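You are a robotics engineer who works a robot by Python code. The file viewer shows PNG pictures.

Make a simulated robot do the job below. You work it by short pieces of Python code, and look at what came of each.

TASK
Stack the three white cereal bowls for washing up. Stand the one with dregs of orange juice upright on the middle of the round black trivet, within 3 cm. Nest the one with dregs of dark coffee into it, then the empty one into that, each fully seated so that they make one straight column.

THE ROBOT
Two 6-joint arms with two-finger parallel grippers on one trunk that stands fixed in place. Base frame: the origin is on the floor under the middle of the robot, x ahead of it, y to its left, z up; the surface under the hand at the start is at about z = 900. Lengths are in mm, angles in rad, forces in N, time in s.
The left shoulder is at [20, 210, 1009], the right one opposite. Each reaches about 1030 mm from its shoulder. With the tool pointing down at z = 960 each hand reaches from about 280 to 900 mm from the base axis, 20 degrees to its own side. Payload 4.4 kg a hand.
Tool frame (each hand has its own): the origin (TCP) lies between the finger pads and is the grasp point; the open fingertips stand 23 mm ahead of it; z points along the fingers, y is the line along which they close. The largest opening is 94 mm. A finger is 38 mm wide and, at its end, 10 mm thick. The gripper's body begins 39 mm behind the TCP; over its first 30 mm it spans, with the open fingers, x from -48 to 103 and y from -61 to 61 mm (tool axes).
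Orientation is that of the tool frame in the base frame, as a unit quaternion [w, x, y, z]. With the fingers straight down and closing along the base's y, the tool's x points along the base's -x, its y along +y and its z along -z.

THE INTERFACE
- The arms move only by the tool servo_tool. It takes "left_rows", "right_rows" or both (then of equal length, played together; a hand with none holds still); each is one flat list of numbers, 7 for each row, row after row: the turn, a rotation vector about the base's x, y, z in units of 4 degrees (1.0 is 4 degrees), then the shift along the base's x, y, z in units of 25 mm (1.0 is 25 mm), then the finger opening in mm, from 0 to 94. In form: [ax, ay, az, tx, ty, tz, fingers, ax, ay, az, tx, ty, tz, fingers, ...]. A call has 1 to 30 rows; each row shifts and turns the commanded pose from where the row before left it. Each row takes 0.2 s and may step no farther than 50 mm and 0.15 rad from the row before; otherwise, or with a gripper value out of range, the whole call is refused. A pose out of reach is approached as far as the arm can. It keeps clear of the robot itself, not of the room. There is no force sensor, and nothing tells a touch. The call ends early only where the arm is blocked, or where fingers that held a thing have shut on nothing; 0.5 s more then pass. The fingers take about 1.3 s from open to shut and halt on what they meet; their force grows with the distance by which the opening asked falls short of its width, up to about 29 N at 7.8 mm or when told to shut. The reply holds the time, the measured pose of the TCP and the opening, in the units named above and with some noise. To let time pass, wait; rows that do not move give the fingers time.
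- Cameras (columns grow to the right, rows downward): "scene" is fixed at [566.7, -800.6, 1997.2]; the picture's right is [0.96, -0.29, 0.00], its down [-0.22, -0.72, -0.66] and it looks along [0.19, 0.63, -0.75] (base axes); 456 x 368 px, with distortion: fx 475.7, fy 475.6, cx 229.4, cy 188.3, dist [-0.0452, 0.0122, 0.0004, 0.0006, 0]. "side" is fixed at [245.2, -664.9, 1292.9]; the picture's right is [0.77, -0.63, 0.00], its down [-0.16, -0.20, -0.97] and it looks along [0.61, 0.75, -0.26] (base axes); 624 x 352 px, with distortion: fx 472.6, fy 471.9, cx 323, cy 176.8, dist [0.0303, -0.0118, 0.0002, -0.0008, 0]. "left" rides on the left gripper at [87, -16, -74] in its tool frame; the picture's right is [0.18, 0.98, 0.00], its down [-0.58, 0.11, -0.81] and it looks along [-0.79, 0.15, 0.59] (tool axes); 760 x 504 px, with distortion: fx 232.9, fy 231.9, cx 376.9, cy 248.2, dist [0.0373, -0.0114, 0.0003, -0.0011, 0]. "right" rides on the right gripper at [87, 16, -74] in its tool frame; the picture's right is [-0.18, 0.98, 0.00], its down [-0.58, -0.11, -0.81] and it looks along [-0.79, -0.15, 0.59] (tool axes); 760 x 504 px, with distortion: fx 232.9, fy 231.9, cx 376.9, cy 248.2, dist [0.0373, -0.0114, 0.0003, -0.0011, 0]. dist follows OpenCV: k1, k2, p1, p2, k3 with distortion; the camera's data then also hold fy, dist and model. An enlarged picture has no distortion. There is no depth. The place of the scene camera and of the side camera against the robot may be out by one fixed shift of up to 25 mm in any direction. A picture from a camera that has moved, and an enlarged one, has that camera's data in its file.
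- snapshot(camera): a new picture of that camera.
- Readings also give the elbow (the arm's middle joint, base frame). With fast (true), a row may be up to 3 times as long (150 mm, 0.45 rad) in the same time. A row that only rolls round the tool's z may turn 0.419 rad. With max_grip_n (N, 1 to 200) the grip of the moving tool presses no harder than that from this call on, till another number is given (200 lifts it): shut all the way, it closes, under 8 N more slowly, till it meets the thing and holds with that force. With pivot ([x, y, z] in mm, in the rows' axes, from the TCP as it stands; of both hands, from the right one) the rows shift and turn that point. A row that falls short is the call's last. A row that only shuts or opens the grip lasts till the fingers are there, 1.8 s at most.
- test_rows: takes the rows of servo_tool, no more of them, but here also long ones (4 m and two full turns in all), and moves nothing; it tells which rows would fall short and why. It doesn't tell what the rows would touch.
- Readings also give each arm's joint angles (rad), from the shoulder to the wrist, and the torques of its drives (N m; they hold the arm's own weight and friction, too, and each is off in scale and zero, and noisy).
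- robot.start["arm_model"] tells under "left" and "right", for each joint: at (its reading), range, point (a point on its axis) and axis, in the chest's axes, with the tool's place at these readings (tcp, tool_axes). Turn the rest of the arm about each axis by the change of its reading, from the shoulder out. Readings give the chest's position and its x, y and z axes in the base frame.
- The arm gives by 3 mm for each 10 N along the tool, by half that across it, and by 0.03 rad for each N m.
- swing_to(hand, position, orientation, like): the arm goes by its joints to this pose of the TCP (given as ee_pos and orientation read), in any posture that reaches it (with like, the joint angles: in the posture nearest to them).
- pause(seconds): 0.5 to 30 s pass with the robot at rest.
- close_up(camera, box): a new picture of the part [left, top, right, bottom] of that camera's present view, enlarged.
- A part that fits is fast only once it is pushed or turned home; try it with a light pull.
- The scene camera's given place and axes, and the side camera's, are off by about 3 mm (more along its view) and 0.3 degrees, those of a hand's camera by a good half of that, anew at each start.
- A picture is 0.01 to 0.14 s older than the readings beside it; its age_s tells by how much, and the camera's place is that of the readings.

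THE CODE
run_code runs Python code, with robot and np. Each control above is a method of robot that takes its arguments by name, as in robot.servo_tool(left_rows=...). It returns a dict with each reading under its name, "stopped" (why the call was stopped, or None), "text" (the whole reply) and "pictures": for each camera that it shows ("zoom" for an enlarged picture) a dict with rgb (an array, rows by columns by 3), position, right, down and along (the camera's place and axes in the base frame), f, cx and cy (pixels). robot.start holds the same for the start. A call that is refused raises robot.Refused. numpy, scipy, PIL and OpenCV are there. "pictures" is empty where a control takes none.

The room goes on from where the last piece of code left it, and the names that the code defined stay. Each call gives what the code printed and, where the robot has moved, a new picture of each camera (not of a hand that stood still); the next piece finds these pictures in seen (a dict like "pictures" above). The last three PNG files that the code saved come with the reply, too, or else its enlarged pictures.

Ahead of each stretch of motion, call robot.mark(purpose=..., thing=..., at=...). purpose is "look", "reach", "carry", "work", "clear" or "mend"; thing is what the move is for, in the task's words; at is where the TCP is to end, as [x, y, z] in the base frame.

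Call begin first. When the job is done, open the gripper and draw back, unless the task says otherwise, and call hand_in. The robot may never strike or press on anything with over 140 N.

Request:
begin()

```text
The code runs in /workdir/runs/start0.
time_s: 0.0
left_ee_pos: [550.0, 262.5, 1210.6]
left_orientation: [0.0, 0.0, 1.0, -0.001]
left_grip_width: 93.9
left_joint angles: [-0.276, 0.265, 0.0, 1.655, -0.346, 1.332, 0.375]
left_joint torques: [-4.68, -23.01, 0.57, -12.06, -1.2, 0.07, -0.33]
left_elbow: [175.6, 319.2, 1438.6]
right_ee_pos: [626.2, -286.9, 1191.1]
right_orientation: [0.0, 0.0, 1.0, 0.0]
right_grip_width: 94.0
right_joint angles: [-0.194, 0.426, 0.0, 1.438, -0.351, 1.36, 0.283]
right_joint torques: [-7.83, -21.89, -0.85, -12.41, -1.18, 0.19, 0.44]
right_elbow: [246.2, -308.7, 1409.2]
chest position: [-0.9, -0.1, 1008.9]
chest axes: [[1.0, 0.0, 0.0], [0.0, 1.0, 0.0], [0.0, 0.0, 1.0]]
at 0 s; pictures: scene, right, left, side
```

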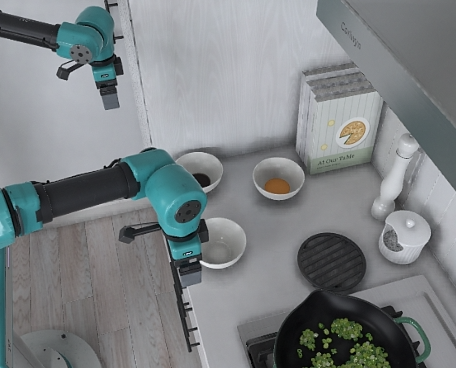

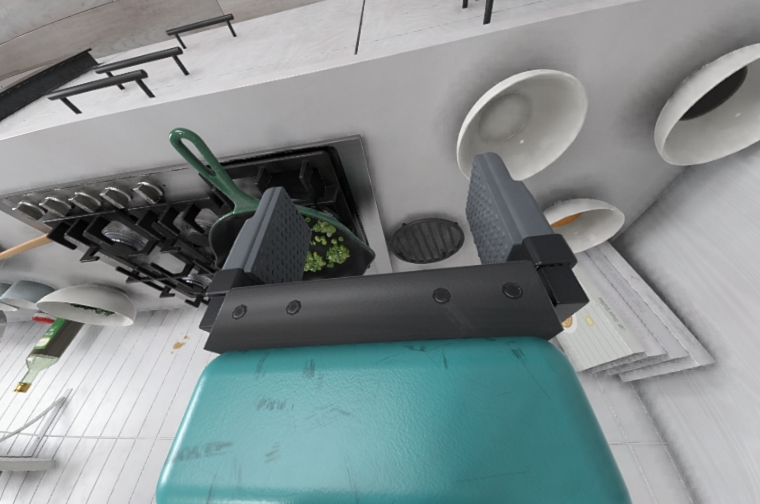

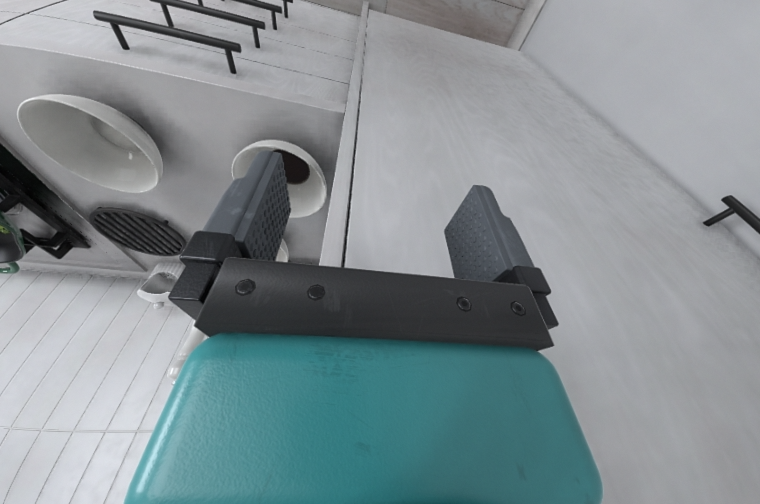

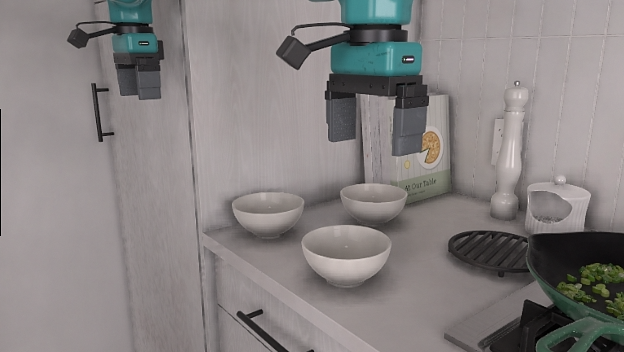

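```python
from PIL import Image
import cv2
print(robot.start.keys())
for k,p in robot.start['pictures'].items():
    print(k,{a:(b if a!='rgb' else b.shape) for a,b in p.items()})
print(robot.start['arm_model'])
Z={}
Z['sc']=robot.close_up(camera='scene',box=[160,130,390,315])['pictures']['zoom']
Z['si']=robot.close_up(camera='side',box=[215,170,425,300])['pictures']['zoom']
Z['si2']=robot.close_up(camera='side',box=[415,170,624,300])['pictures']['zoom']
for k,p in Z.items(): print(k,{a:(b if a!='rgb' else b.shape) for a,b in p.items()})
```

```text
dict_keys(['stopped', 'text', 'time_s', 'left_ee_pos', 'left_orientation', 'left_grip_width', 'left_joint angles', 'left_joint torques', 'left_elbow', 'right_ee_pos', 'right_orientation', 'right_grip_width', 'right_joint angles', 'right_joint torques', 'right_elbow', 'chest position', 'chest axes', 'pictures', 'arm_model'])
scene {'position': array([ 566.7, -800.6, 1997.2]), 'right': array([ 0.9562, -0.2928,  0.    ]), 'down': array([-0.2207, -0.7208, -0.657 ]), 'along': array([ 0.1924,  0.6282, -0.7539]), 'f': 475.7, 'cx': 229.4, 'cy': 188.3, 'fy': 475.6, 'dist': array([-0.0452,  0.0122,  0.0004,  0.0006,  0.    ]), 'model': 'radial', 'age_s': 0.055, 'rgb': (368, 456, 3)}
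right {'position': array([ 540. , -270.6, 1265. ]), 'right': array([ 0.1843,  0.9829, -0.0014]), 'down': array([ 0.5811, -0.1079,  0.8067]), 'along': array([ 0.7927, -0.1494, -0.591 ]), 'f': 232.9, 'cx': 376.9, 'cy': 248.2, 'fy': 231.9, 'dist': array([ 0.0373, -0.0114,  0.0003, -0.0011,  0.    ]), 'model': 'radial', 'age_s': 0.037, 'rgb': (504, 760, 3)}
left {'position': array([ 464.7,  245.9, 1285. ]), 'right': array([-1.837e-01,  9.830e-01,  4.000e-04]), 'down': array([0.5814, 0.1083, 0.8064]), 'along': array([ 0.7926,  0.1484, -0.5914]), 'f': 232.9, 'cx': 376.9, 'cy': 248.2, 'fy': 231.9, 'dist': array([ 0.0373, -0.0114,  0.0003, -0.0011,  0.    ]), 'model': 'radial', 'age_s': 0.029, 'rgb': (504, 760, 3)}
side {'position': array([ 245.2, -664.9, 1292.9]), 'right': array([ 0.7741, -0.6331,  0.    ]), 'down': array([-0.1643, -0.2009, -0.9657]), 'along': array([ 0.6114,  0.7475, -0.2595]), 'f': 472.6, 'cx': 323.0, 'cy': 176.8, 'fy': 471.9, 'dist': array([ 0.0303, -0.0118,  0.0002, -0.0008,  0.    ]), 'model': 'radial', 'age_s': 0.021, 'rgb': (352, 624, 3)}
{'left': {'at': [-0.27489, 0.26546, 0.0, 1.65527, -0.34575, 1.33221, 0.37559], 'range': [[-2.25147, 2.25147], [-1.46608, 2.05949], [0.0, 0.0], [0.03491, 2.56563], [-2.86234, 2.86234], [-2.00713, 2.00713], [-3.00197, 3.00197]], 'point': [[20.0, 148.4, -167.7], [20.0, 209.6, 0.0], [55.4, 246.6, 130.6], [176.2, 319.3, 428.9], [296.9, 286.5, 438.5], [550.5, 262.3, 379.4], [550.6, 262.2, 309.4]], 'axis': [[0.0, 0.3429, 0.9394], [0.2715, 0.9041, -0.33], [0.0, 0.0, 0.0], [0.2715, 0.9041, -0.33], [-0.9041, 0.3572, 0.2346], [0.3673, 0.9301, -0.0006], [-0.0014, 0.0012, 1.0]], 'slides': [False, False, False, False, False, False, False], 'tcp': [550.8, 262.1, 202.4], 'tool_axes': [[-1.0, 0.0005, -0.0014], [0.0005, 1.0, -0.0012], [0.0014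, -0.0012, -1.0]]}, 'right': {'at': [-0.19391, 0.42638, 0.0, 1.43885, -0.35133, 1.35996, 0.28257], 'range': [[-2.25147, 2.25147], [-1.46608, 2.05949], [0.0, 0.0], [0.03491, 2.56563], [-2.86234, 2.86234], [-2.00713, 2.00713], [-3.00197, 3.00197]], 'point': [[20.0, -148.4, -167.7], [20.0, -209.6, 0.0], [76.9, -242.9, 123.8], [246.4, -308.0, 399.3], [369.4, -287.0, 412.1], [625.6, -286.2, 359.4], [625.6, -286.2, 289.4]], 'axis': [[0.0, 0.3429, -0.9394], [-0.1927, 0.9218, 0.3365], [0.0, 0.0, 0.0], [-0.1927, 0.9218, 0.3365], [0.9391, 0.2727, -0.2093], [-0.2789, 0.9603, 0.0], [-0.0001, 0.0, -1.0]], 'slides': [False, False, False, False, False, False, False], 'tcp': [625.6, -286.2, 182.4], 'tool_axes': [[-1.0, 0.0, 0.0001], [0.0, 1.0, 0.0], [-0.0001, 0.0, -1.0]]}}
sc {'position': array([ 566.7, -800.6, 1997.2]), 'right': array([ 0.9562, -0.2928,  0.    ]), 'down': array([-0.2207, -0.7208, -0.657 ]), 'along': array([ 0.1924,  0.6282, -0.7539]), 'f': 937.5, 'cx': 137.2, 'cy': 118.2, 'age_s': 0.055, 'rgb': (373, 456, 3)}
si {'position': array([ 245.2, -664.9, 1292.9]), 'right': array([ 0.7741, -0.6331,  0.    ]), 'down': array([-0.1643, -0.2009, -0.9657]), 'along': array([ 0.6114,  0.7475, -0.2595]), 'f': 1273.7, 'cx': 319.8, 'cy': 18.3, 'age_s': 0.021, 'rgb': (350, 624, 3)}
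si2 {'position': array([ 245.2, -664.9, 1292.9]), 'right': array([ 0.7741, -0.6331,  0.    ]), 'down': array([-0.1643, -0.2009, -0.9657]), 'along': array([ 0.6114,  0.7475, -0.2595]), 'f': 1274.5, 'cx': -214.3, 'cy': 18.3, 'age_s': 0.021, 'rgb': (350, 624, 3)}
at 0 s; pictures: 002_zoom.png, 003_zoom.png, 004_zoom.png
```

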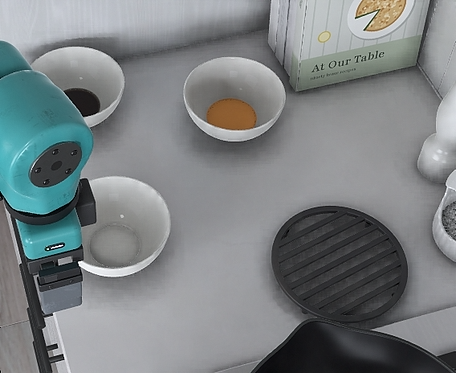

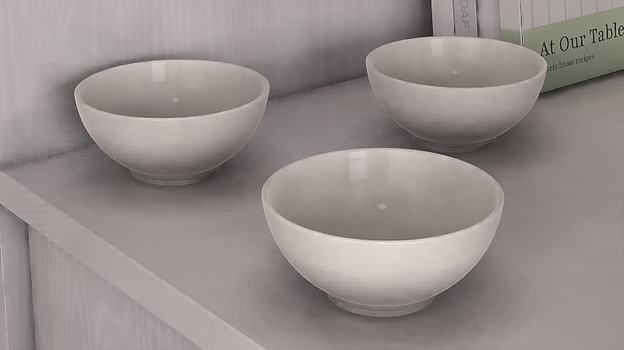

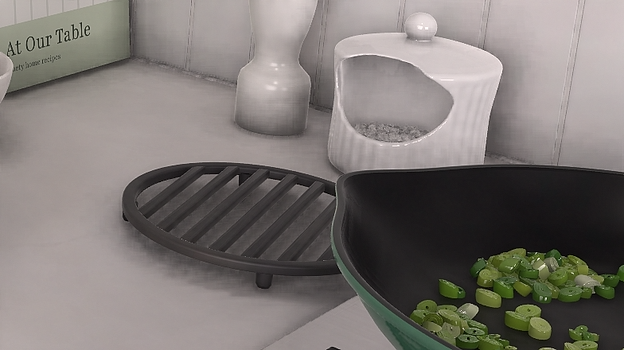

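```python
def cu(cam,box):
    return robot.close_up(camera=cam,box=box)['pictures']['zoom']
Z['sc_o']=cu('scene',[240,148,316,209])
Z['sc_c']=cu('scene',[160,142,236,203])
Z['sc_e']=cu('scene',[180,212,256,273])
Z['sc_t']=cu('scene',[286,225,378,299])
Z['si_o']=cu('side',[322,175,426,234])
Z['si_c']=cu('side',[217,185,321,244])
Z['si_e']=cu('side',[282,220,412,293])
Z['si_t']=cu('side',[440,220,560,288])
Z['r_e']=cu('right',[430,60,620,186])
Z['r_c']=cu('right',[570,40,760,166])
Z['r_o']=cu('right',[520,180,646,264])
Z['r_t']=cu('right',[365,198,491,282])
Z['l_e']=cu('left',[5,85,185,204])
Z['l_c']=cu('left',[210,130,350,223])
Z['l_t']=cu('left',[75,190,201,274])
def mosaic(keys,fn,cols=2,src=Z):
    ims=[src[k]['rgb'] if isinstance(src[k],dict) else src[k] for k in keys]
    h=max(i.shape[0] for i in ims);w=max(i.shape[1] for i in ims)
    rows=(len(ims)+cols-1)//cols
    M=np.zeros((rows*h,cols*w,3),np.uint8)
    for n,i in enumerate(ims):
        r,c=divmod(n,cols);M[r*h:r*h+i.shape[0],c*w:c*w+i.shape[1]]=i
    Image.fromarray(M).save(fn)
mosaic(['sc_o','sc_c','sc_e','sc_t'],'a.png')
mosaic(['si_o','si_c','si_e','si_t'],'b.png')
mosaic(['r_e','r_c','r_o','r_t','l_e','l_c'],'c.png')
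for k in Z: print(k,Z[k]['rgb'].shape, Z[k]['f'],Z[k]['cx'],Z[k]['cy'],Z[k]['along'])
```

```text
sc (373, 456, 3) 937.5 137.2 118.2 [ 0.1924  0.6282 -0.7539]
si (350, 624, 3) 1273.7 319.8 18.3 [ 0.6114  0.7475 -0.2595]
si2 (350, 624, 3) 1274.5 -214.3 18.3 [ 0.6114  0.7475 -0.2595]
sc_o (373, 456, 3) 2849.4 -63.6 244.9 [ 0.1924  0.6282 -0.7539]
sc_c (373, 456, 3) 2849.4 416.2 281.0 [ 0.1924  0.6282 -0.7539]
sc_e (373, 456, 3) 2849.4 296.6 -138.8 [ 0.1924  0.6282 -0.7539]
sc_t (373, 456, 3) 2338.0 -278.6 -177.6 [ 0.1924  0.6282 -0.7539]
si_o (350, 624, 3) 2803.5 9.4 10.5 [ 0.6114  0.7475 -0.2595]
si_c (350, 624, 3) 2803.5 631.5 -48.8 [ 0.6114  0.7475 -0.2595]
si_e (350, 624, 3) 2269.1 196.7 -207.4 [ 0.6114  0.7475 -0.2595]
si_t (350, 624, 3) 2431.8 -594.6 -221.0 [ 0.6114  0.7475 -0.2595]
r_e (505, 760, 3) 944.3 -207.4 751.9 [ 0.7927 -0.1494 -0.591 ]
r_c (505, 760, 3) 866.9 -700.9 800.1 [ 0.7927 -0.1494 -0.591 ]
r_o (505, 760, 3) 1411.6 -843.5 409.6 [ 0.7927 -0.1494 -0.591 ]
r_t (505, 760, 3) 1395.5 76.1 301.2 [ 0.7927 -0.1494 -0.591 ]
l_e (505, 760, 3) 984.6 1547.3 685.4 [ 0.7926  0.1484 -0.5914]
l_c (505, 760, 3) 1267.7 898.2 640.1 [ 0.7926  0.1484 -0.5914]
l_t (505, 760, 3) 1420.5 1795.1 349.8 [ 0.7926  0.1484 -0.5914]
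at 0 s; pictures: a.png, b.png, c.png
```

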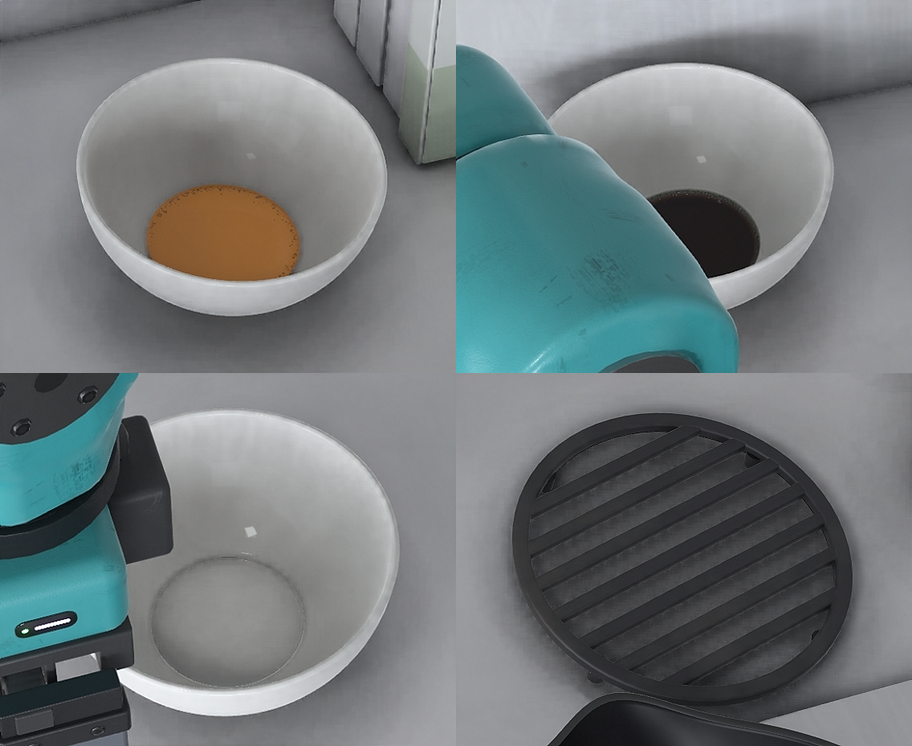

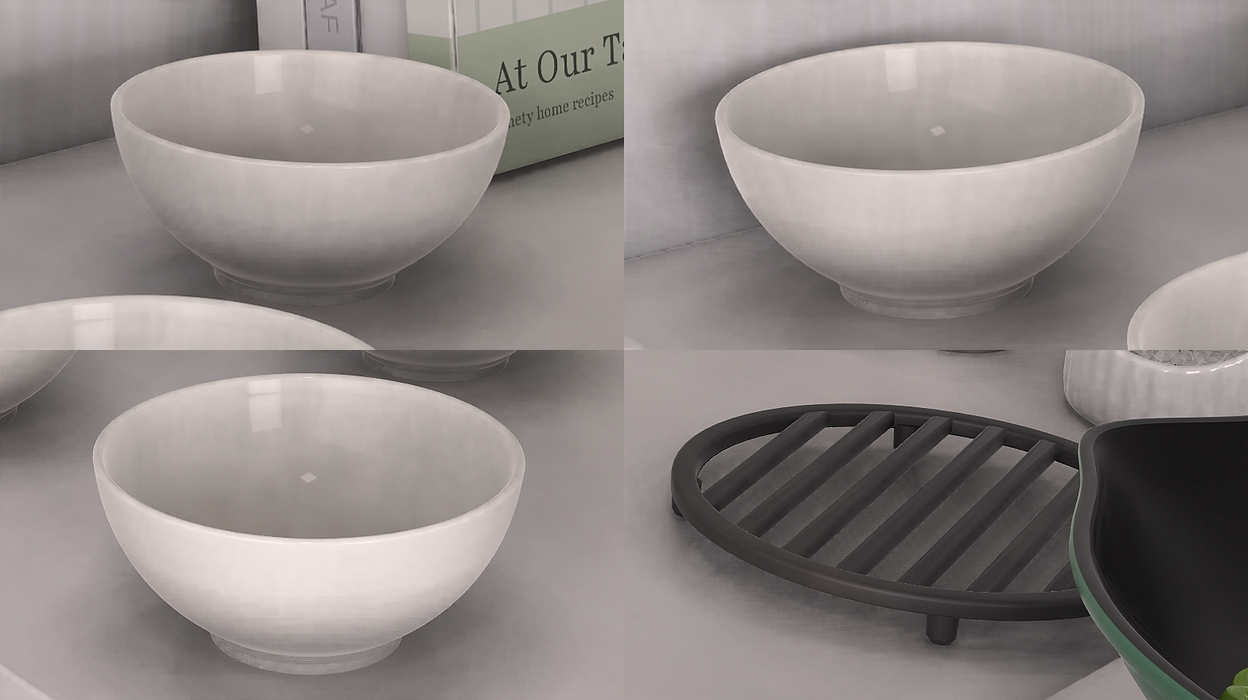

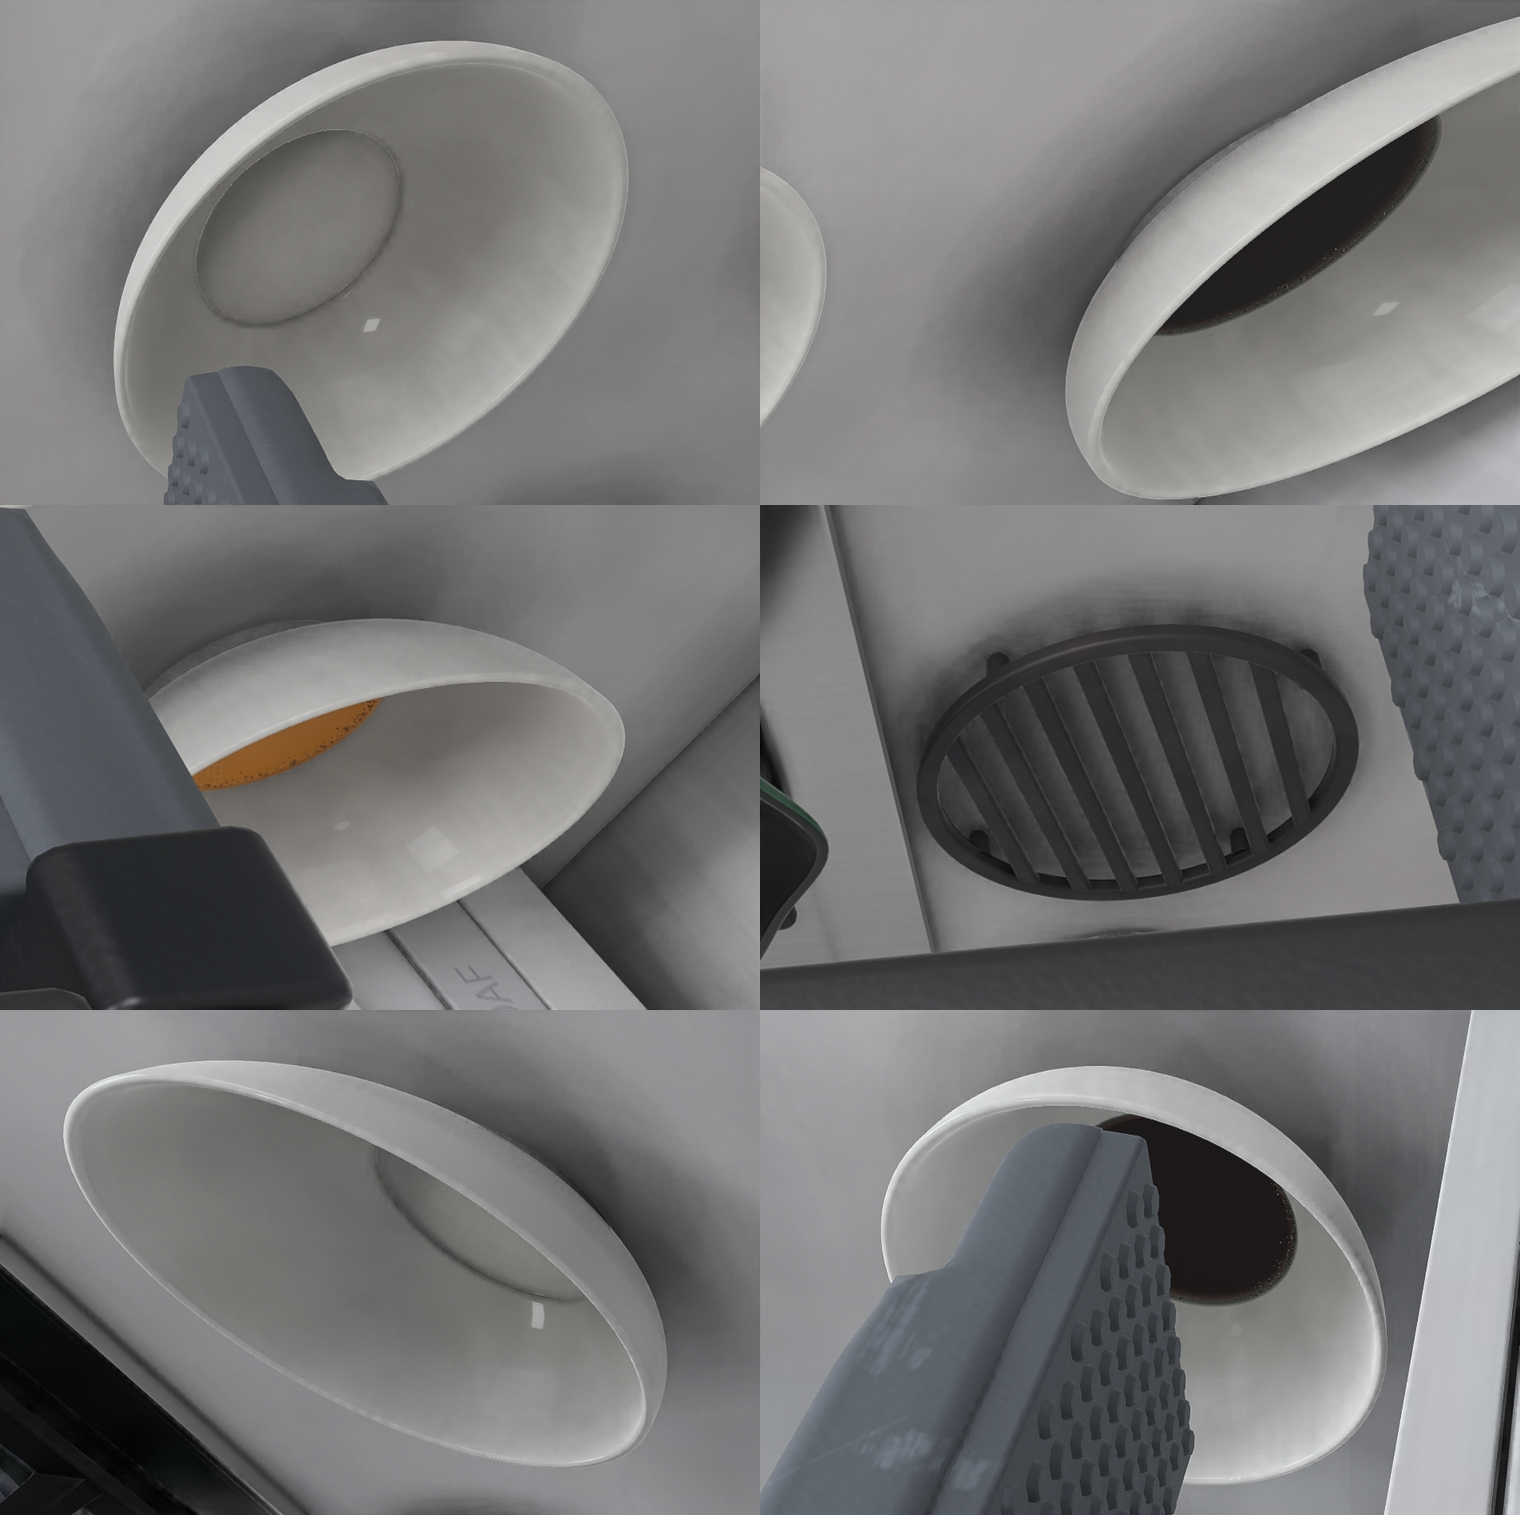

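```python
from scipy.optimize import least_squares
from scipy.spatial.transform import Rotation as Rot
def proj(p,X,shift=np.zeros(3)):
    X=np.atleast_2d(X)-(np.array(p['position'])+shift)
    x=X@p['right']/(X@p['along']); y=X@p['down']/(X@p['along'])
    if 'dist' in p:
        k1,k2,p1,p2,k3=p['dist'];r2=x*x+y*y
        s=1+k1*r2+k2*r2**2+k3*r2**3
        x,y=x*s+2*p1*x*y+p2*(r2+2*x*x), y*s+p1*(r2+2*y*y)+2*p2*x*y
    return np.c_[p['cx']+p['f']*x,p['cy']+p.get('fy',p['f'])*y]
def rays(p,uv):
    uv=np.atleast_2d(np.array(uv,float))
    if 'dist' in p:
        K=np.array([[p['f'],0,p['cx']],[0,p['fy'],p['cy']],[0,0,1]])
        n=cv2.undistortPoints(uv.reshape(-1,1,2),K,np.array(p['dist'])).reshape(-1,2)
    else: n=(uv-[p['cx'],p['cy']])/p['f']
    return n[:,:1]*p['right']+n[:,1:]*p['down']+p['along']
def onz(p,uv,z,shift=np.zeros(3)):
    d=rays(p,uv);o=np.array(p['position'])+shift
    return o+d*((z-o[2])/d[:,2])[:,None]
def circ(c,z,R,n=720):
    t=np.linspace(0,2*np.pi,n,endpoint=False)
    return np.c_[c[0]+R*np.cos(t),c[1]+R*np.sin(t),np.full(n,z)]
def cres(p,uv,c,z,R,shift=np.zeros(3)):
    P=proj(p,circ(c,z,R,360),shift)
    uv=np.array(uv,float)
    out=[]
    for q in uv:
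        i=np.argmin(((P-q)**2).sum(1)); t=P[(i+1)%len(P)]-P[i-1]; t/=np.linalg.norm(t)
        out.append((q-P[i])@np.array([t[1],-t[0]]))
    dist=np.linalg.norm(np.array([c[0],c[1],z])-p['position'])
    dz=(np.array([c[0],c[1],z])-p['position'])@p['along']
    return np.array(out)*dz/p['f']
pts={
'sc_o':[(77,165),(90,118),(130,80),(215,58),(290,69),(350,105),(386,170),(230,287),(300,276),(150,267),(370,224)],
'sc_c':[(100,116),(150,80),(225,63),(300,77),(350,112),(377,172),(357,230),(300,273)],
'sc_e':[(160,46),(225,36),(300,50),(360,90),(399,170),(377,245),(300,305),(220,319),(150,305)],
'si_o':[(111,105),(140,73),(200,56),(290,50),(400,58),(470,77),(510,115),(330,166),(220,158),(150,138),(450,153)],
'si_c':[(91,115),(130,76),(210,52),(320,41),(420,48),(490,68),(520,100),(300,174),(180,166),(430,156)],
'si_e':[(93,110),(130,63),(200,35),(300,23),(400,33),(480,62),(525,112),(310,192),(200,179),(430,176)],
'r_e':[(628,175),(612,265),(560,350),(480,425),(400,470),(600,90),(480,59),(350,97),(250,163),(170,255),(121,370)],
'r_c':[(410,498),(500,484),(620,446),(740,386),(339,440),(395,325),(500,228),(620,138),(740,70)],
'r_o':[(625,232),(590,305),(520,360),(430,408),(340,438),(490,172),(400,183),(300,212),(200,258),(580,187)],
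'l_e':[(64,125),(100,218),(200,323),(300,388),(420,435),(560,457),(648,400),(590,282),(480,190),(350,120),(230,78),(140,66)],
'l_c':[(121,220),(150,143),(210,107),(300,98),(400,113),(500,165),(580,250),(622,350),(590,430),(470,474)],
}
tp={'sc_t':[(56,165),(80,100),(140,55),(215,40),(300,60),(365,115),(396,195),(370,275),(300,320),(130,287),(80,232)],
'si_t':[(48,120),(75,82),(140,61),(230,54),(330,62),(420,80),(330,247),(430,253),(200,218),(100,175)],
'r_t':[(160,290),(200,350),(280,385),(370,395),(470,375),(560,317),(599,240),(410,133),(290,160),(520,150)]}
def unpack(v):
    return dict(o=v[0:2],c=v[2:4],e=v[4:6]),v[6],v[7],{'sc':v[8:11],'si':v[11:14],'r':np.zeros(3),'l':np.zeros(3)},v[14:16],v[16],v[17]
def res(v,verbose=False):
    C,z,R,S,tc,tz,tR=unpack(v);out=[]
    for k,uv in pts.items():
        cam,b=k.split('_');r=cres(Z[k],uv,C[b],z,R,S[cam]);out.append(r)
        if verbose:print(k,r.round(1))
    for k,uv in tp.items():
        cam,b=k.split('_');r=cres(Z[k],uv,tc,tz,tR,S[cam]);out.append(r)
        if verbose:print(k,r.round(1))
    out.append(v[8:14]/20)
    return np.concatenate(out)
v0=np.r_[onz(Z['sc_o'],(231,172),970)[0,:2],onz(Z['sc_c'],(228,172),970)[0,:2],onz(Z['sc_e'],(228,177),970)[0,:2],970,75,np.zeros(6),onz(Z['sc_t'],(226,183),920)[0,:2],920,90]
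print(v0)
sol=least_squares(res,v0,loss='soft_l1',diff_step=None,x_scale=1.0,jac='3-point')
print(unpack(sol.x.round(1)));res(sol.x,True);
```

```text
[ 980.46712391   58.36271327  760.76963441  150.9731661   746.76289089
 -110.55783541  970.           75.            0.            0.
    0.            0.            0.            0.         1026.09602537
 -228.97715491  920.           90.        ]
({'o': array([967.6,  45.4]), 'c': array([749.9, 134.2]), 'e': array([ 737.4, -120.1])}, np.float64(967.8), np.float64(73.8), {'sc': array([ -5.2,   2.3, -23.6]), 'si': array([  2.2,   6.1, -19.9]), 'r': array([0., 0., 0.]), 'l': array([0., 0., 0.])}, array([1013.9, -234.3]), np.float64(918.1), np.float64(88.2))
sc_o [ 0.  -0.3 -0.6 -0.2 -0.5 -0.1 -0.4 -1.   0.3 -1.3  1.2]
sc_c [ 0.3 -0.4 -0.8  0.1  1.1 -0.1 -1.2 -1.6]
sc_e [-0.4  0.2  0.5  0.9 -0.5 -0.1  0.4  0.9  1.2]
si_o [ 0.   0.1 -0.2  0.  -0.4 -0.4 -0.2 -0.  -0.5 -0.2  0.1]
si_c [-0.6 -0.   0.1 -0.   0.1  0.1 -0.3 -0.3 -0.5  0.1]
si_e [-0.2  1.7  0.6 -0.2 -0.1  0.6 -0.3  0.1 -0.1  1.3]
r_e [ 1.7  0.4 -0.3 -0.6 -0.1 -0.7  1.7  2.6  2.6  2.6 -0.4]
r_c [ 0.9  1.1  0.   0.3  2.9 -0.3 -0.4 -2.1 -2.7]
r_o [-0.  -0.4 -0.2 -0.5 -0.1  0.3 -0.1 -0.5 -1.1  1.6]
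l_e [-0.3 -0.6 -3.  -3.2 -0.9  1.4  0.7 -1.6 -1.6 -1.  -1.3 -2.3]
l_c [ 1.3  0.2  0.5  1.5  0.3  0.8  2.1 -0.8 -1.1  1. ]
sc_t [-1.8  0.9  1.7 -0.2 -1.7 -0.6  0.1  0.2 -0.6 -0.5  0.2]
si_t [-1.4 -0.4  0.3  0.4  0.3 -0.3  0.5 -0.5  1.6  1.4]
r_t [-0.6  2.1  1.9 -0.1 -0.6  1.   0.2 -0.3  1.4 -0.4]
at 0 s; pictures: none, as the robot has not moved
```

```python
C,zr,Rr,S,tc,tz,tR=unpack(sol.x)
Z['fing']=cu('side',[300,60,470,165])
Z['fingL']=cu('side',[60,10,220,105])
Z['si_e2']=cu('side',[295,230,399,289])
mosaic(['fing','fingL','si_e2'],'a.png')
# big pictures
def big(cam,n=3,fn='big.png'):
    p=robot.snapshot(camera=cam)['pictures'][cam]
    im=cv2.resize(p['rgb'],None,fx=n,fy=n,interpolation=cv2.INTER_CUBIC)
    Image.fromarray(im).save(fn);return p
Psc=big('scene',3,'b.png');Psi=big('side',2.5,'c.png')
```

```text
at 0 s; pictures: a.png, b.png, c.png
```

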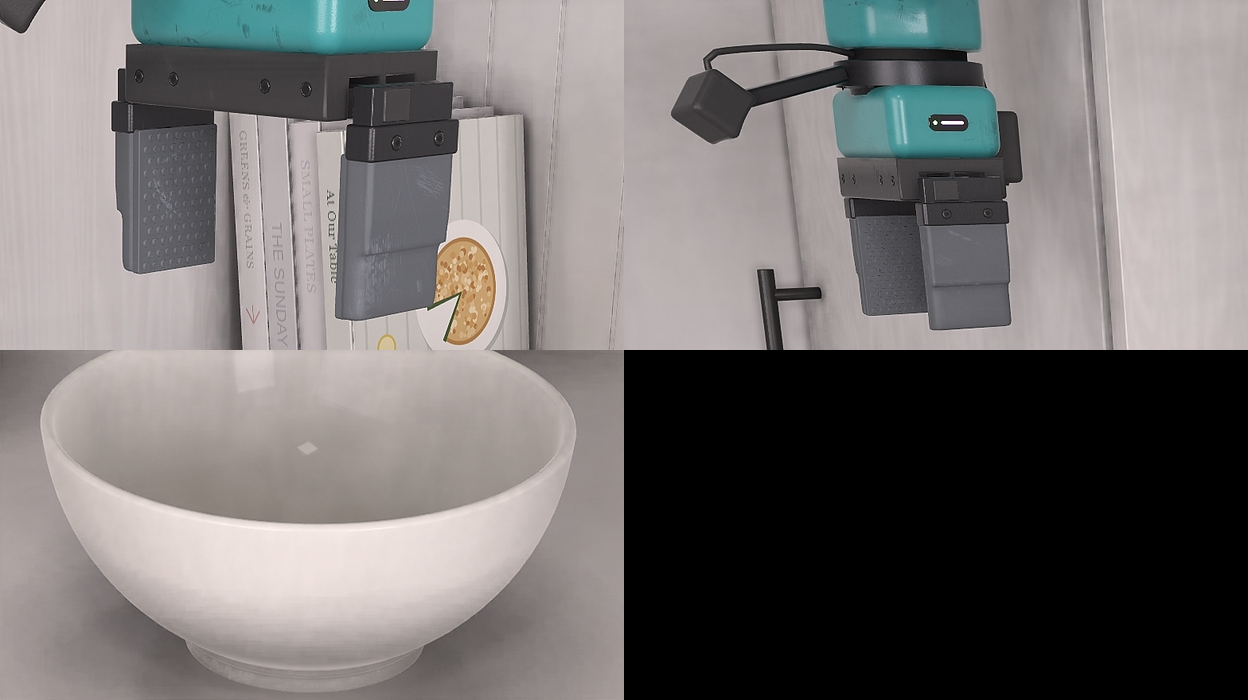

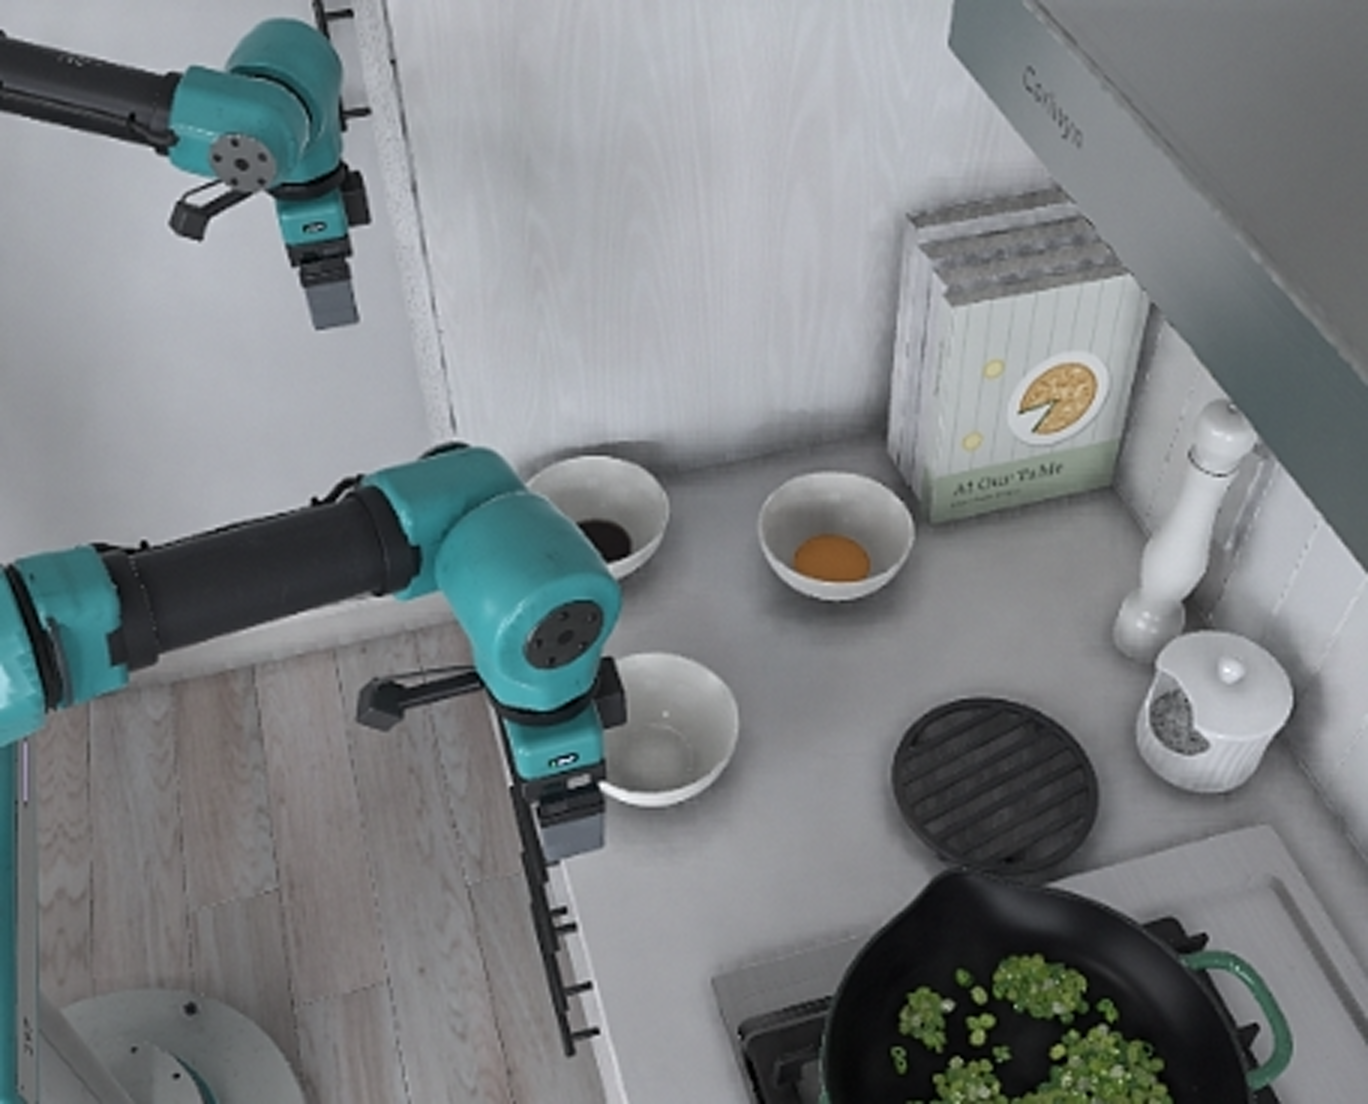

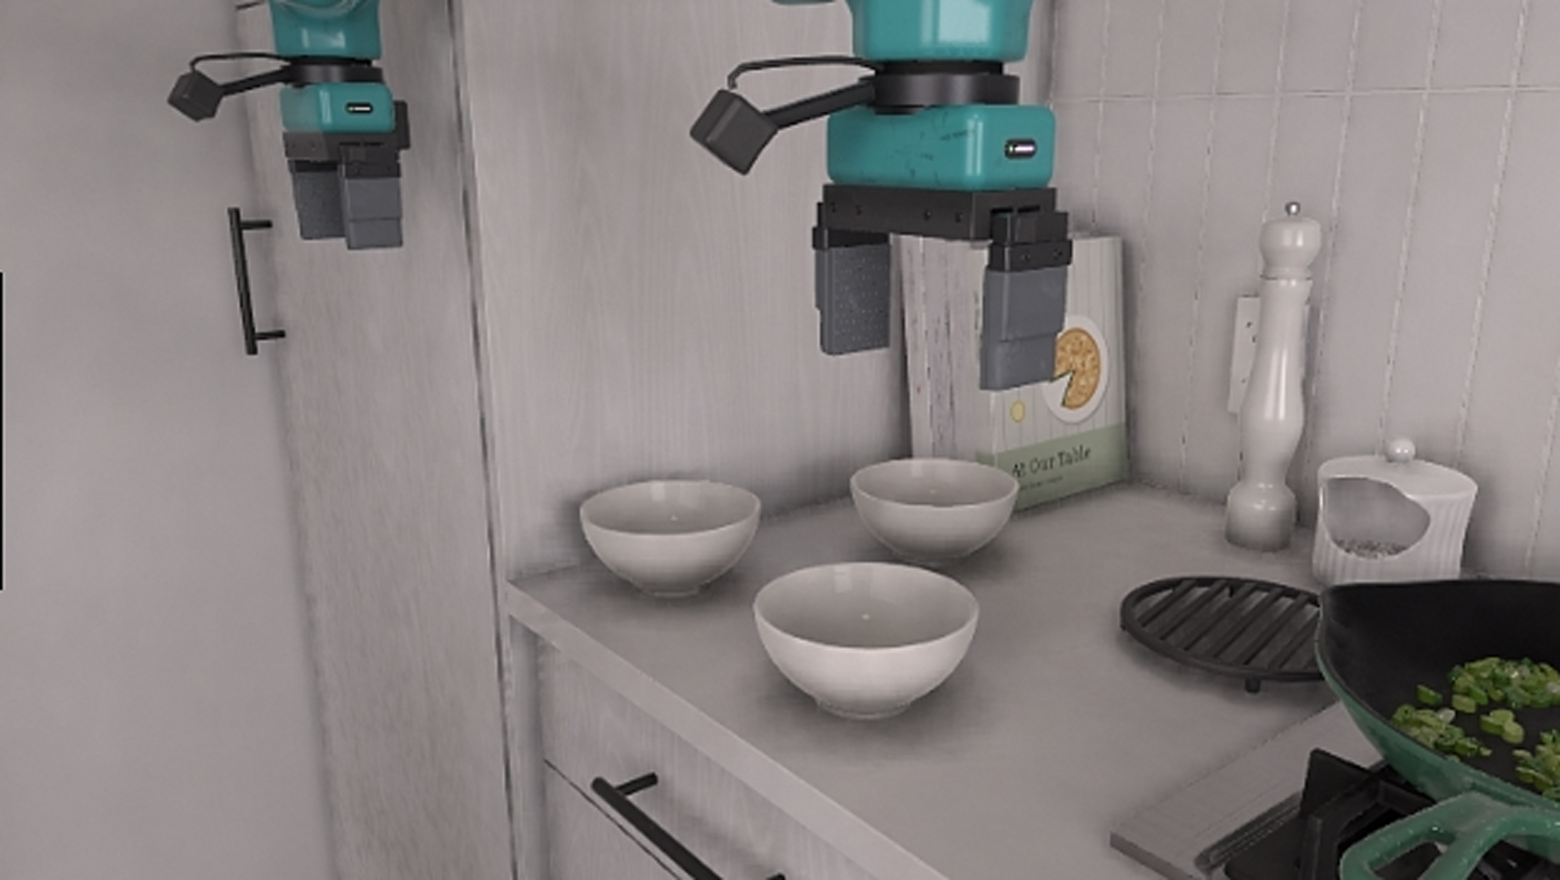

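```python
# verify shift with finger corners
def toolpts(hand,r,P):
    q=r[hand+'_orientation'];R=Rot.from_quat([q[1],q[2],q[3],q[0]]).as_matrix()
    return np.array(r[hand+'_ee_pos'])+np.array(P)@R.T
fp=[[19,47,23],[-19,47,23],[19,-57,23],[-19,-57,23]]
print(proj(Z['fing'],toolpts('right',robot.start,fp),S['si']).round(0), 'obs (133,274),(215,262),(348,321),(432,306)')
print(proj(Z['fingL'],toolpts('left',robot.start,fp),S['si']).round(0),'obs (237,315),(..),(307,331),(387,326)')
print(proj(Psc,toolpts('right',robot.start,fp),S['sc']).round(1)*3+1,'obs (549,859),(604,848)')
print(proj(Psc,toolpts('left',robot.start,fp),S['sc']).round(1)*3+1,'obs (316,331),(359,322)')
# profile from silhouettes: for each z, r(z)=min horizontal distance of silhouette rays
sil={'si_e2':('e',[(41,80),(48,125),(65,170),(95,218),(130,255),(185,291),(576,85),(570,130),(552,178),(520,222),(480,260),(424,297)]),
'si_c':('c',[(91,118),(100,160),(118,198),(150,240),(185,268),(216,286),(520,105),(514,150),(495,195),(462,237),(410,276)])}
for k,(b,uv) in sil.items():
    print(k)
    for z in [968,964,960,955,950,945,940,935,930,925,920,915,910,906]:
        X=onz(Z[k],uv,z,S['si']);d=np.linalg.norm(X[:,:2]-C[b],axis=1)
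        print(z,d[:6].min().round(1),d[6:].min().round(1))
# foot
for k,b,uv in [('si_e2','e',[(186,295),(210,322),(260,338),(305,342),(360,337),(405,320),(423,302)]),('si_c','c',[(216,290),(240,310),(310,319),(370,309),(408,284)])]:
    s=least_squares(lambda v:cres(Z[k],uv,C[b],v[0],v[1],S['si']),[900,35]);print('foot',s.x,s.fun.round(1))
# inner floor
for k,b,uv in [('sc_e','e',[(152,250),(175,202),(230,181),(285,203),(304,248),(280,296),(180,298)]),('r_e','e',[(195,275),(225,185),(330,129),(402,180),(350,285),(255,326)]),('sc_o','o',[(147,240),(170,201),(222,184),(275,201),(301,246)]),('sc_c','c',[(230,189),(280,205),(304,243)])]:
    s=least_squares(lambda v:cres(Z[k],uv,C[b],v[0],v[1],S[k.split('_')[0]]),[910,35]);print('floor',k,s.x,s.fun.round(1))
def tri(obs):
    A=np.zeros((3,3));b=np.zeros(3)
    for p,uv,s in obs:
        d=rays(p,uv)[0];d/=np.linalg.norm(d);M=np.eye(3)-np.outer(d,d);A+=M;b+=M@(p['position']+s)
    return np.linalg.solve(A,b)
sc=lambda u,v:(Psc,((u-1)/3,(v-1)/3),S['sc']);si=lambda u,v:(Psi,((u-.75)/2.5,(v-.75)/2.5),S['si'])
print('wall',onz(Psi,np.array([(510,583),(830,505),(1135,482),(945,878)])/2.5,900,S['si']).round())
print('hob corner',tri([sc(712,977),si(1112,828)]))
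print('pan spout',tri([sc(950,869),si(1325,590)]))
print('book corner',tri([sc(1113,487),si(1127,482)]), onz(Psc,np.array([(930,524),(890,455)])/3,900,S['sc']).round())
print('salt knob',tri([sc(1230,667),si(1400,450)]))
print('hood dirs',[onz(Psc,np.array([(950,48),(1368,580)])/3,z,S['sc']).round() for z in (1500,1550,1600)])
```

```text
[[143. 271.]
 [221. 259.]
 [364. 320.]
 [444. 304.]] obs (133,274),(215,262),(348,321),(432,306)
[[235. 312.]
 [308. 308.]
 [302. 327.]
 [380. 322.]] obs (237,315),(..),(307,331),(387,326)
[[512.5 737.8]
 [567.1 724.3]
 [548.2 868.6]
 [606.1 853. ]] obs (549,859),(604,848)
[[298.3 261.7]
 [340.3 253.9]
 [312.1 332.2]
 [356.5 323.5]] obs (316,331),(359,322)
si_e2
968 74.2 74.3
964 73.8 74.5
960 74.6 74.8
955 72.5 73.3
950 72.0 73.4
945 69.5 70.3
940 67.7 68.8
935 64.9 64.6
930 61.4 61.7
925 57.6 56.8
920 53.1 52.7
915 46.6 47.0
910 40.5 40.9
906 36.8 37.2
si_c
968 74.5 74.4
964 75.0 74.3
960 76.2 76.2
955 72.8 73.8
950 72.3 71.9
945 70.3 72.9
940 67.2 68.3
935 66.9 65.4
930 61.8 63.9
925 57.6 57.6
920 53.0 53.9
915 47.3 47.8
910 40.6 40.0
906 36.2 35.9
foot [900.77256965  34.52813714] [ 0.4 -0.5 -0.   0.2  0.2 -0.  -0.2]
foot [900.76845758  34.16301243] [-0.2 -0.2 -0.1  0.2  0.3]
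floor sc_e [911.32633942  33.98569609] [ 0.5  0.4 -0.7 -0.1  0.3 -0.7  0.2]
floor r_e [907.03949305  34.86267702] [-1.  -1.1  1.4  1.1  0.2 -1.1]
floor sc_o [914.49334519  37.71931735] [ 0.5  1.4 -0.3 -0.7 -0.9]
floor sc_c [915.09369017  36.82243701] [-0.6  0.7 -0.2]
wall [[ 643.  220.  900.]
 [ 988.  210.  900.]
 [1294.   63.  900.]
 [ 636. -295.  900.]]
hob corner [ 723.37956494 -331.44171175  912.07105025]
pan spout [ 909.94224256 -340.24576452 1002.01110397]
book corner [1295.80694522   74.19314953  897.47640294] [[1089.   77.  900.]
 [1088.  182.  900.]]
salt knob [1207.99746544 -242.85890961 1017.10646151]
hood dirs [array([[ 976.,  -27., 1500.],
       [ 966., -500., 1500.]]), array([[ 932., -108., 1550.],
       [ 923., -531., 1550.]]), array([[ 888., -190., 1600.],
       [ 881., -563., 1600.]])]
at 0 s; pictures: none, as the robot has not moved
```

```python
def adj(p,sh,rv):
    R=Rot.from_rotvec(np.radians(rv)).as_matrix();q=dict(p)
    q['position']=np.array(p['position'])+sh
    for k in('right','down','along'):q[k]=R@p[k]
    return q
fobs=[('si',Z['fing'],toolpts('right',robot.start,fp),[(135,274),(215,262),(348,321),(432,306)]),
('si',Z['fingL'],toolpts('left',robot.start,fp)[[0,2,3]],[(239,315),(307,331),(387,326)]),
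('sc',Psc,toolpts('right',robot.start,fp)[2:],(np.array([(549,859),(604,848)])-1)/3),
('sc',Psc,toolpts('left',robot.start,fp)[2:],(np.array([(316,331),(359,322)])-1)/3)]
def cal(v):
    com=v[12:15];E={}
    for i,c in enumerate(['sc','si','r','l']):
        e=v[15+6*i:21+6*i];E[c]=(e[:3]+(com if i<2 else 0),e[3:])
    return E
def res2(v,verbose=False):
    C=dict(o=v[0:2],c=v[2:4],e=v[4:6]);z,R=v[6:8];tc=v[8:10];tz,tR=v[10:12];E=cal(v);out=[]
    for k,uv in pts.items():
        cam,b=k.split('_');r=cres(adj(Z[k],*E[cam]),uv,C[b],z,R);out.append(r/1.2)
        if verbose:print(k,r.round(1))
    for k,uv in tp.items():
        cam,b=k.split('_');r=cres(adj(Z[k],*E[cam]),uv,tc,tz,tR);out.append(r/1.5)
        if verbose:print(k,r.round(1))
    for cam,p,X,uv in fobs:
        r=((proj(adj(p,*E[cam]),X)-uv)*((X-p['position'])@p['along'])[:,None]/p['f']).ravel();out.append(r/1.5)
        if verbose:print(cam,r.round(1))
    out.append(v[12:15]/15)
    for i in range(4):
        e=v[15+6*i:21+6*i];s=1 if i<2 else .6
        out+= [e[:3]/(2.5*s),e[3:]/(.25*s)]
    return np.concatenate(out)
v0=np.r_[sol.x[:8],sol.x[14:18],0,4,-20,np.zeros(24)]
sol2=least_squares(res2,v0,loss='soft_l1')
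np.set_printoptions(suppress=True,linewidth=160)
print(sol2.x[:15].round(1));E=cal(sol2.x);print({k:(a.round(1),b.round(2)) for k,(a,b) in E.items()});res2(sol2.x,True)
AM=robot.start['arm_model']['right'];chest=np.array(robot.start['chest position'])
def fk(q,allp=False):
    R=np.eye(3);t=np.zeros(3);P=[]
    for i in range(7):
        a=np.array(AM['axis'][i]);p=np.array(AM['point'][i]);P.append(R@p+t+chest)
        if np.linalg.norm(a)<.5:continue
        Ri=Rot.from_rotvec(a/np.linalg.norm(a)*(q[i]-AM['at'][i])).as_matrix()
        t=t+R@(p-Ri@p);R=R@Ri
    out=(R@np.array(AM['tcp'])+t+chest,R@np.array(AM['tool_axes']).T)
    return out+(P,) if allp else out
idx=[0,1,3,4,5,6];lo=np.array(AM['range'])[idx,0];hi=np.array(AM['range'])[idx,1]
def ik(p,R,q0):
    def f(x):
        q=np.zeros(7);q[idx]=x;pp,RR=fk(q)
        return np.r_[pp-p,300*Rot.from_matrix(RR@R.T).as_rotvec()]
    s=least_squares(f,np.clip(np.array(q0)[idx],lo+1e-3,hi-1e-3),bounds=(lo,hi));q=np.zeros(7);q[idx]=s.x
    return q,np.linalg.norm(s.fun)
def grasp(c,zrim,phi,d=20,alpha=7,beta=55,rmid=71.0):
    ph,a,b=np.radians([phi,alpha,beta]);er=np.array([np.cos(ph),np.sin(ph),0]);t=np.array([np.sin(ph),-np.cos(ph),0]);ez=np.array([0,0,1.])
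    w=-np.sin(a)*er-np.cos(a)*ez
    z=np.cos(b)*w+np.sin(b)*t;x=np.sin(b)*w-np.cos(b)*t;y=np.cross(z,x)
    rim=np.array([c[0],c[1],zrim])+rmid*er
    apex=rim+d*w+t*d*(np.tan(b)-1/np.tan(b))/2
    return apex-19*x-23*z,np.c_[x,y,z]
v=sol2.x;C=dict(o=v[0:2],c=v[2:4],e=v[4:6]);tc=v[8:10]
q0=robot.start['right_joint angles']
for beta in(50,55):
  for name,c,z,phis in[('o',C['o'],968,(125,135,145)),('o up',C['o'],1040,(125,135,145)),('c',C['c'],968,(170,180)),('e',C['e'],968,(120,135)),('t1',tc,988,(110,120,130)),('t3',tc,1032,(110,120,130)),('t3 up',tc,1095,(110,120,130))]:
    for phi in phis:
        p,R=grasp(c,z,phi,beta=beta);q,e=ik(p,R,q0);print(beta,name,phi,p.round(),q.round(2),round(e,1))
```

```text
[ 969.5   44.4  750.   134.1  738.1 -121.9  966.    74.3 1017.  -237.1  915.1   88.9   -3.4   -4.1  -15.8]
{'sc': (array([ -4.9,  -5. , -15.8]), array([-0.07,  0.03,  0.09])), 'si': (array([ -2.1,  -3.3, -16.1]), array([-0.02,  0.17,  0.05])), 'r': (array([-1.6, -2.3,  0.4]), array([-0.02,  0.  , -0.11])), 'l': (array([-0.9, -0.8, -0.5]), array([-0.06,  0.11,  0.21]))}
sc_o [-0.2 -0.6 -0.8 -0.4 -0.6 -0.2 -0.4 -0.9  0.4 -1.3  1.3]
sc_c [ 0.3 -0.3 -0.6  0.3  1.2 -0.1 -1.3 -1.7]
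sc_e [-0.1  0.6  1.   1.3 -0.3 -0.3 -0.1  0.3  0.5]
si_o [-0.1  0.1 -0.1  0.2 -0.2 -0.3 -0.8 -0.1 -0.5 -0.2 -0.2]
si_c [-1.3 -0.7 -0.3 -0.3 -0.1 -0.  -0.4  0.1 -0.1  0.4]
si_e [-0.5  1.5  0.6 -0.2 -0.1  0.5 -1.  -0.  -0.1  1. ]
r_e [ 1.2  0.2 -0.2 -0.4  0.2 -1.6  0.9  2.   2.2  2.4 -0.3]
r_c [ 0.4  0.8 -0.2  0.1  2.7 -0.2 -0.1 -1.7 -2.2]
r_o [ 0.1 -0.4 -0.2 -0.5 -0.2  0.4 -0.1 -0.4 -1.   1.7]
l_e [ 0.6 -0.2 -2.8 -3.  -0.7  1.4  0.5 -1.6 -1.5 -0.7 -0.8 -1.6]
l_c [ 1.2  0.1  0.4  1.5  0.4  1.   2.4 -0.3 -0.4  1.5]
sc_t [-2.   0.5  1.3 -0.4 -1.9 -0.7  0.1  0.3 -0.4 -0.4  0.2]
si_t [-0.8 -0.1  0.5  0.5  0.3 -0.4  0.6 -0.8  1.9  1.8]
r_t [-1.   1.8  1.8 -0.2 -0.6  1.1  0.2 -0.4  1.2 -0.4]
si [ 0.7 -0.4 -0.4 -0.5  1.3  0.2 -0.3 -0.2]
si [ 0.8  0.2  0.2 -0.2 -1.6 -0.3]
sc [-1.1  2.5  0.4 -0.2]
sc [-1.3  0.7 -0.6  1.2]
50 o 125 [927. 102. 977.] [-0.4   1.31  0.    0.68 -0.33  0.43 -0.16] 0.0
50 o 135 [917.  94. 977.] [-0.37  1.29  0.    0.63  0.01  0.53 -0.6 ] 0.0
50 o 145 [909.  84. 977.] [-0.34  1.3   0.    0.55  0.23  0.68 -0.92] 0.0
50 o up 125 [ 927.  102. 1049.] [-0.43  1.29  0.    0.52 -0.28  0.61 -0.21] 0.0
50 o up 135 [ 917.   94. 1049.] [-0.4   1.27  0.    0.5  -0.02  0.68 -0.56] 0.0
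50 o up 145 [ 909.   84. 1049.] [-0.37  1.28  0.    0.41  0.17  0.82 -0.83] 0.0
50 c 170 [679. 145. 977.] [-0.44  0.91  0.    1.4   0.75  0.52 -1.65] 0.0
50 c 180 [678. 132. 977.] [-0.41  0.93  0.    1.34  0.72  0.71 -1.75] 0.0
50 e 120 [700. -60. 977.] [-0.23  0.7   0.    1.68  1.38 -0.09 -1.91] 0.0
50 e 135 [686. -72. 977.] [-0.25  0.66  0.    1.97 -0.45 -0.2  -0.25] 0.0
50 t1 110 [ 991. -170.  997.] [-0.13  1.32  0.    0.37 -0.24  0.63 -0.3 ] 0.0
50 t1 120 [ 979. -176.  997.] [-0.1   1.29  0.    0.36  0.01  0.71 -0.63] 0.0
50 t1 130 [ 969. -183.  997.] [-0.07  1.35  0.    0.16  0.18  0.92 -0.87] 1.0
50 t3 110 [ 991. -170. 1041.] [-0.15  1.32  0.    0.25 -0.23  0.75 -0.32] 4.4
50 t3 120 [ 979. -176. 1041.] [-0.12  1.31  0.    0.2  -0.01  0.84 -0.6 ] 3.2
50 t3 130 [ 969. -183. 1041.] [-0.09  1.3   0.    0.17  0.16  0.95 -0.84] 6.6
50 t3 up 110 [ 991. -170. 1104.] [-0.18  1.26  0.    0.25 -0.25  0.8  -0.3 ] 15.9
50 t3 up 120 [ 979. -176. 1104.] [-0.15  1.25  0.    0.21 -0.04  0.88 -0.57] 14.6
50 t3 up 130 [ 969. -183. 1104.] [-0.12  1.24  0.    0.17  0.13  0.99 -0.8 ] 17.8
55 o 125 [928. 103. 977.] [-0.39  1.28  0.    0.76 -0.33  0.29 -0.16] 0.0
55 o 135 [918.  95. 977.] [-0.36  1.27  0.    0.67  0.15  0.43 -0.73] 0.0
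55 o 145 [910.  85. 977.] [-0.32  1.28  0.    0.58  0.37  0.62 -1.05] 0.0
55 o up 125 [ 928.  103. 1049.] [-0.42  1.24  0.    0.65 -0.27  0.44 -0.21] 0.0
55 o up 135 [ 918.   95. 1049.] [-0.39  1.23  0.    0.59  0.08  0.55 -0.65] 0.0
55 o up 145 [ 910.   85. 1049.] [-0.35  1.25  0.    0.49  0.29  0.73 -0.93] 0.0
55 c 170 [679. 146. 977.] [-0.41  0.92  0.    1.39  0.92  0.56 -1.83] 0.0
55 c 180 [678. 133. 977.] [-0.38  0.94  0.    1.33  0.85  0.74 -1.87] 0.0
55 e 120 [701. -60. 977.] [-0.31  0.7   0.    1.83  0.39 -0.26 -0.86] 0.0
55 e 135 [687. -71. 977.] [-0.23  0.66  0.    2.   -0.51 -0.32 -0.21] 0.0
55 t1 110 [ 992. -170.  997.] [-0.12  1.25  0.    0.55 -0.21  0.44 -0.32] 0.0
55 t1 120 [ 980. -175.  997.] [-0.09  1.24  0.    0.48  0.12  0.57 -0.73] 0.0
55 t1 130 [ 970. -182.  997.] [-0.05  1.27  0.    0.35  0.31  0.77 -0.99] 0.0
55 t3 110 [ 992. -170. 1041.] [-0.14  1.25  0.    0.43 -0.2   0.56 -0.33] 0.0
55 t3 120 [ 980. -175. 1041.] [-0.11  1.24  0.    0.38  0.08  0.67 -0.68] 0.0
55 t3 130 [ 970. -182. 1041.] [-0.07  1.31  0.    0.15  0.25  0.92 -0.91] 1.0
55 t3 up 110 [ 992. -170. 1104.] [-0.17  1.27  0.    0.24 -0.19  0.72 -0.34] 7.5
55 t3 up 120 [ 980. -175. 1104.] [-0.14  1.26  0.    0.19  0.04  0.83 -0.62] 7.2
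55 t3 up 130 [ 970. -182. 1104.] [-0.1   1.25  0.    0.15  0.22  0.95 -0.85] 11.6
at 0 s; pictures: none, as the robot has not moved
```

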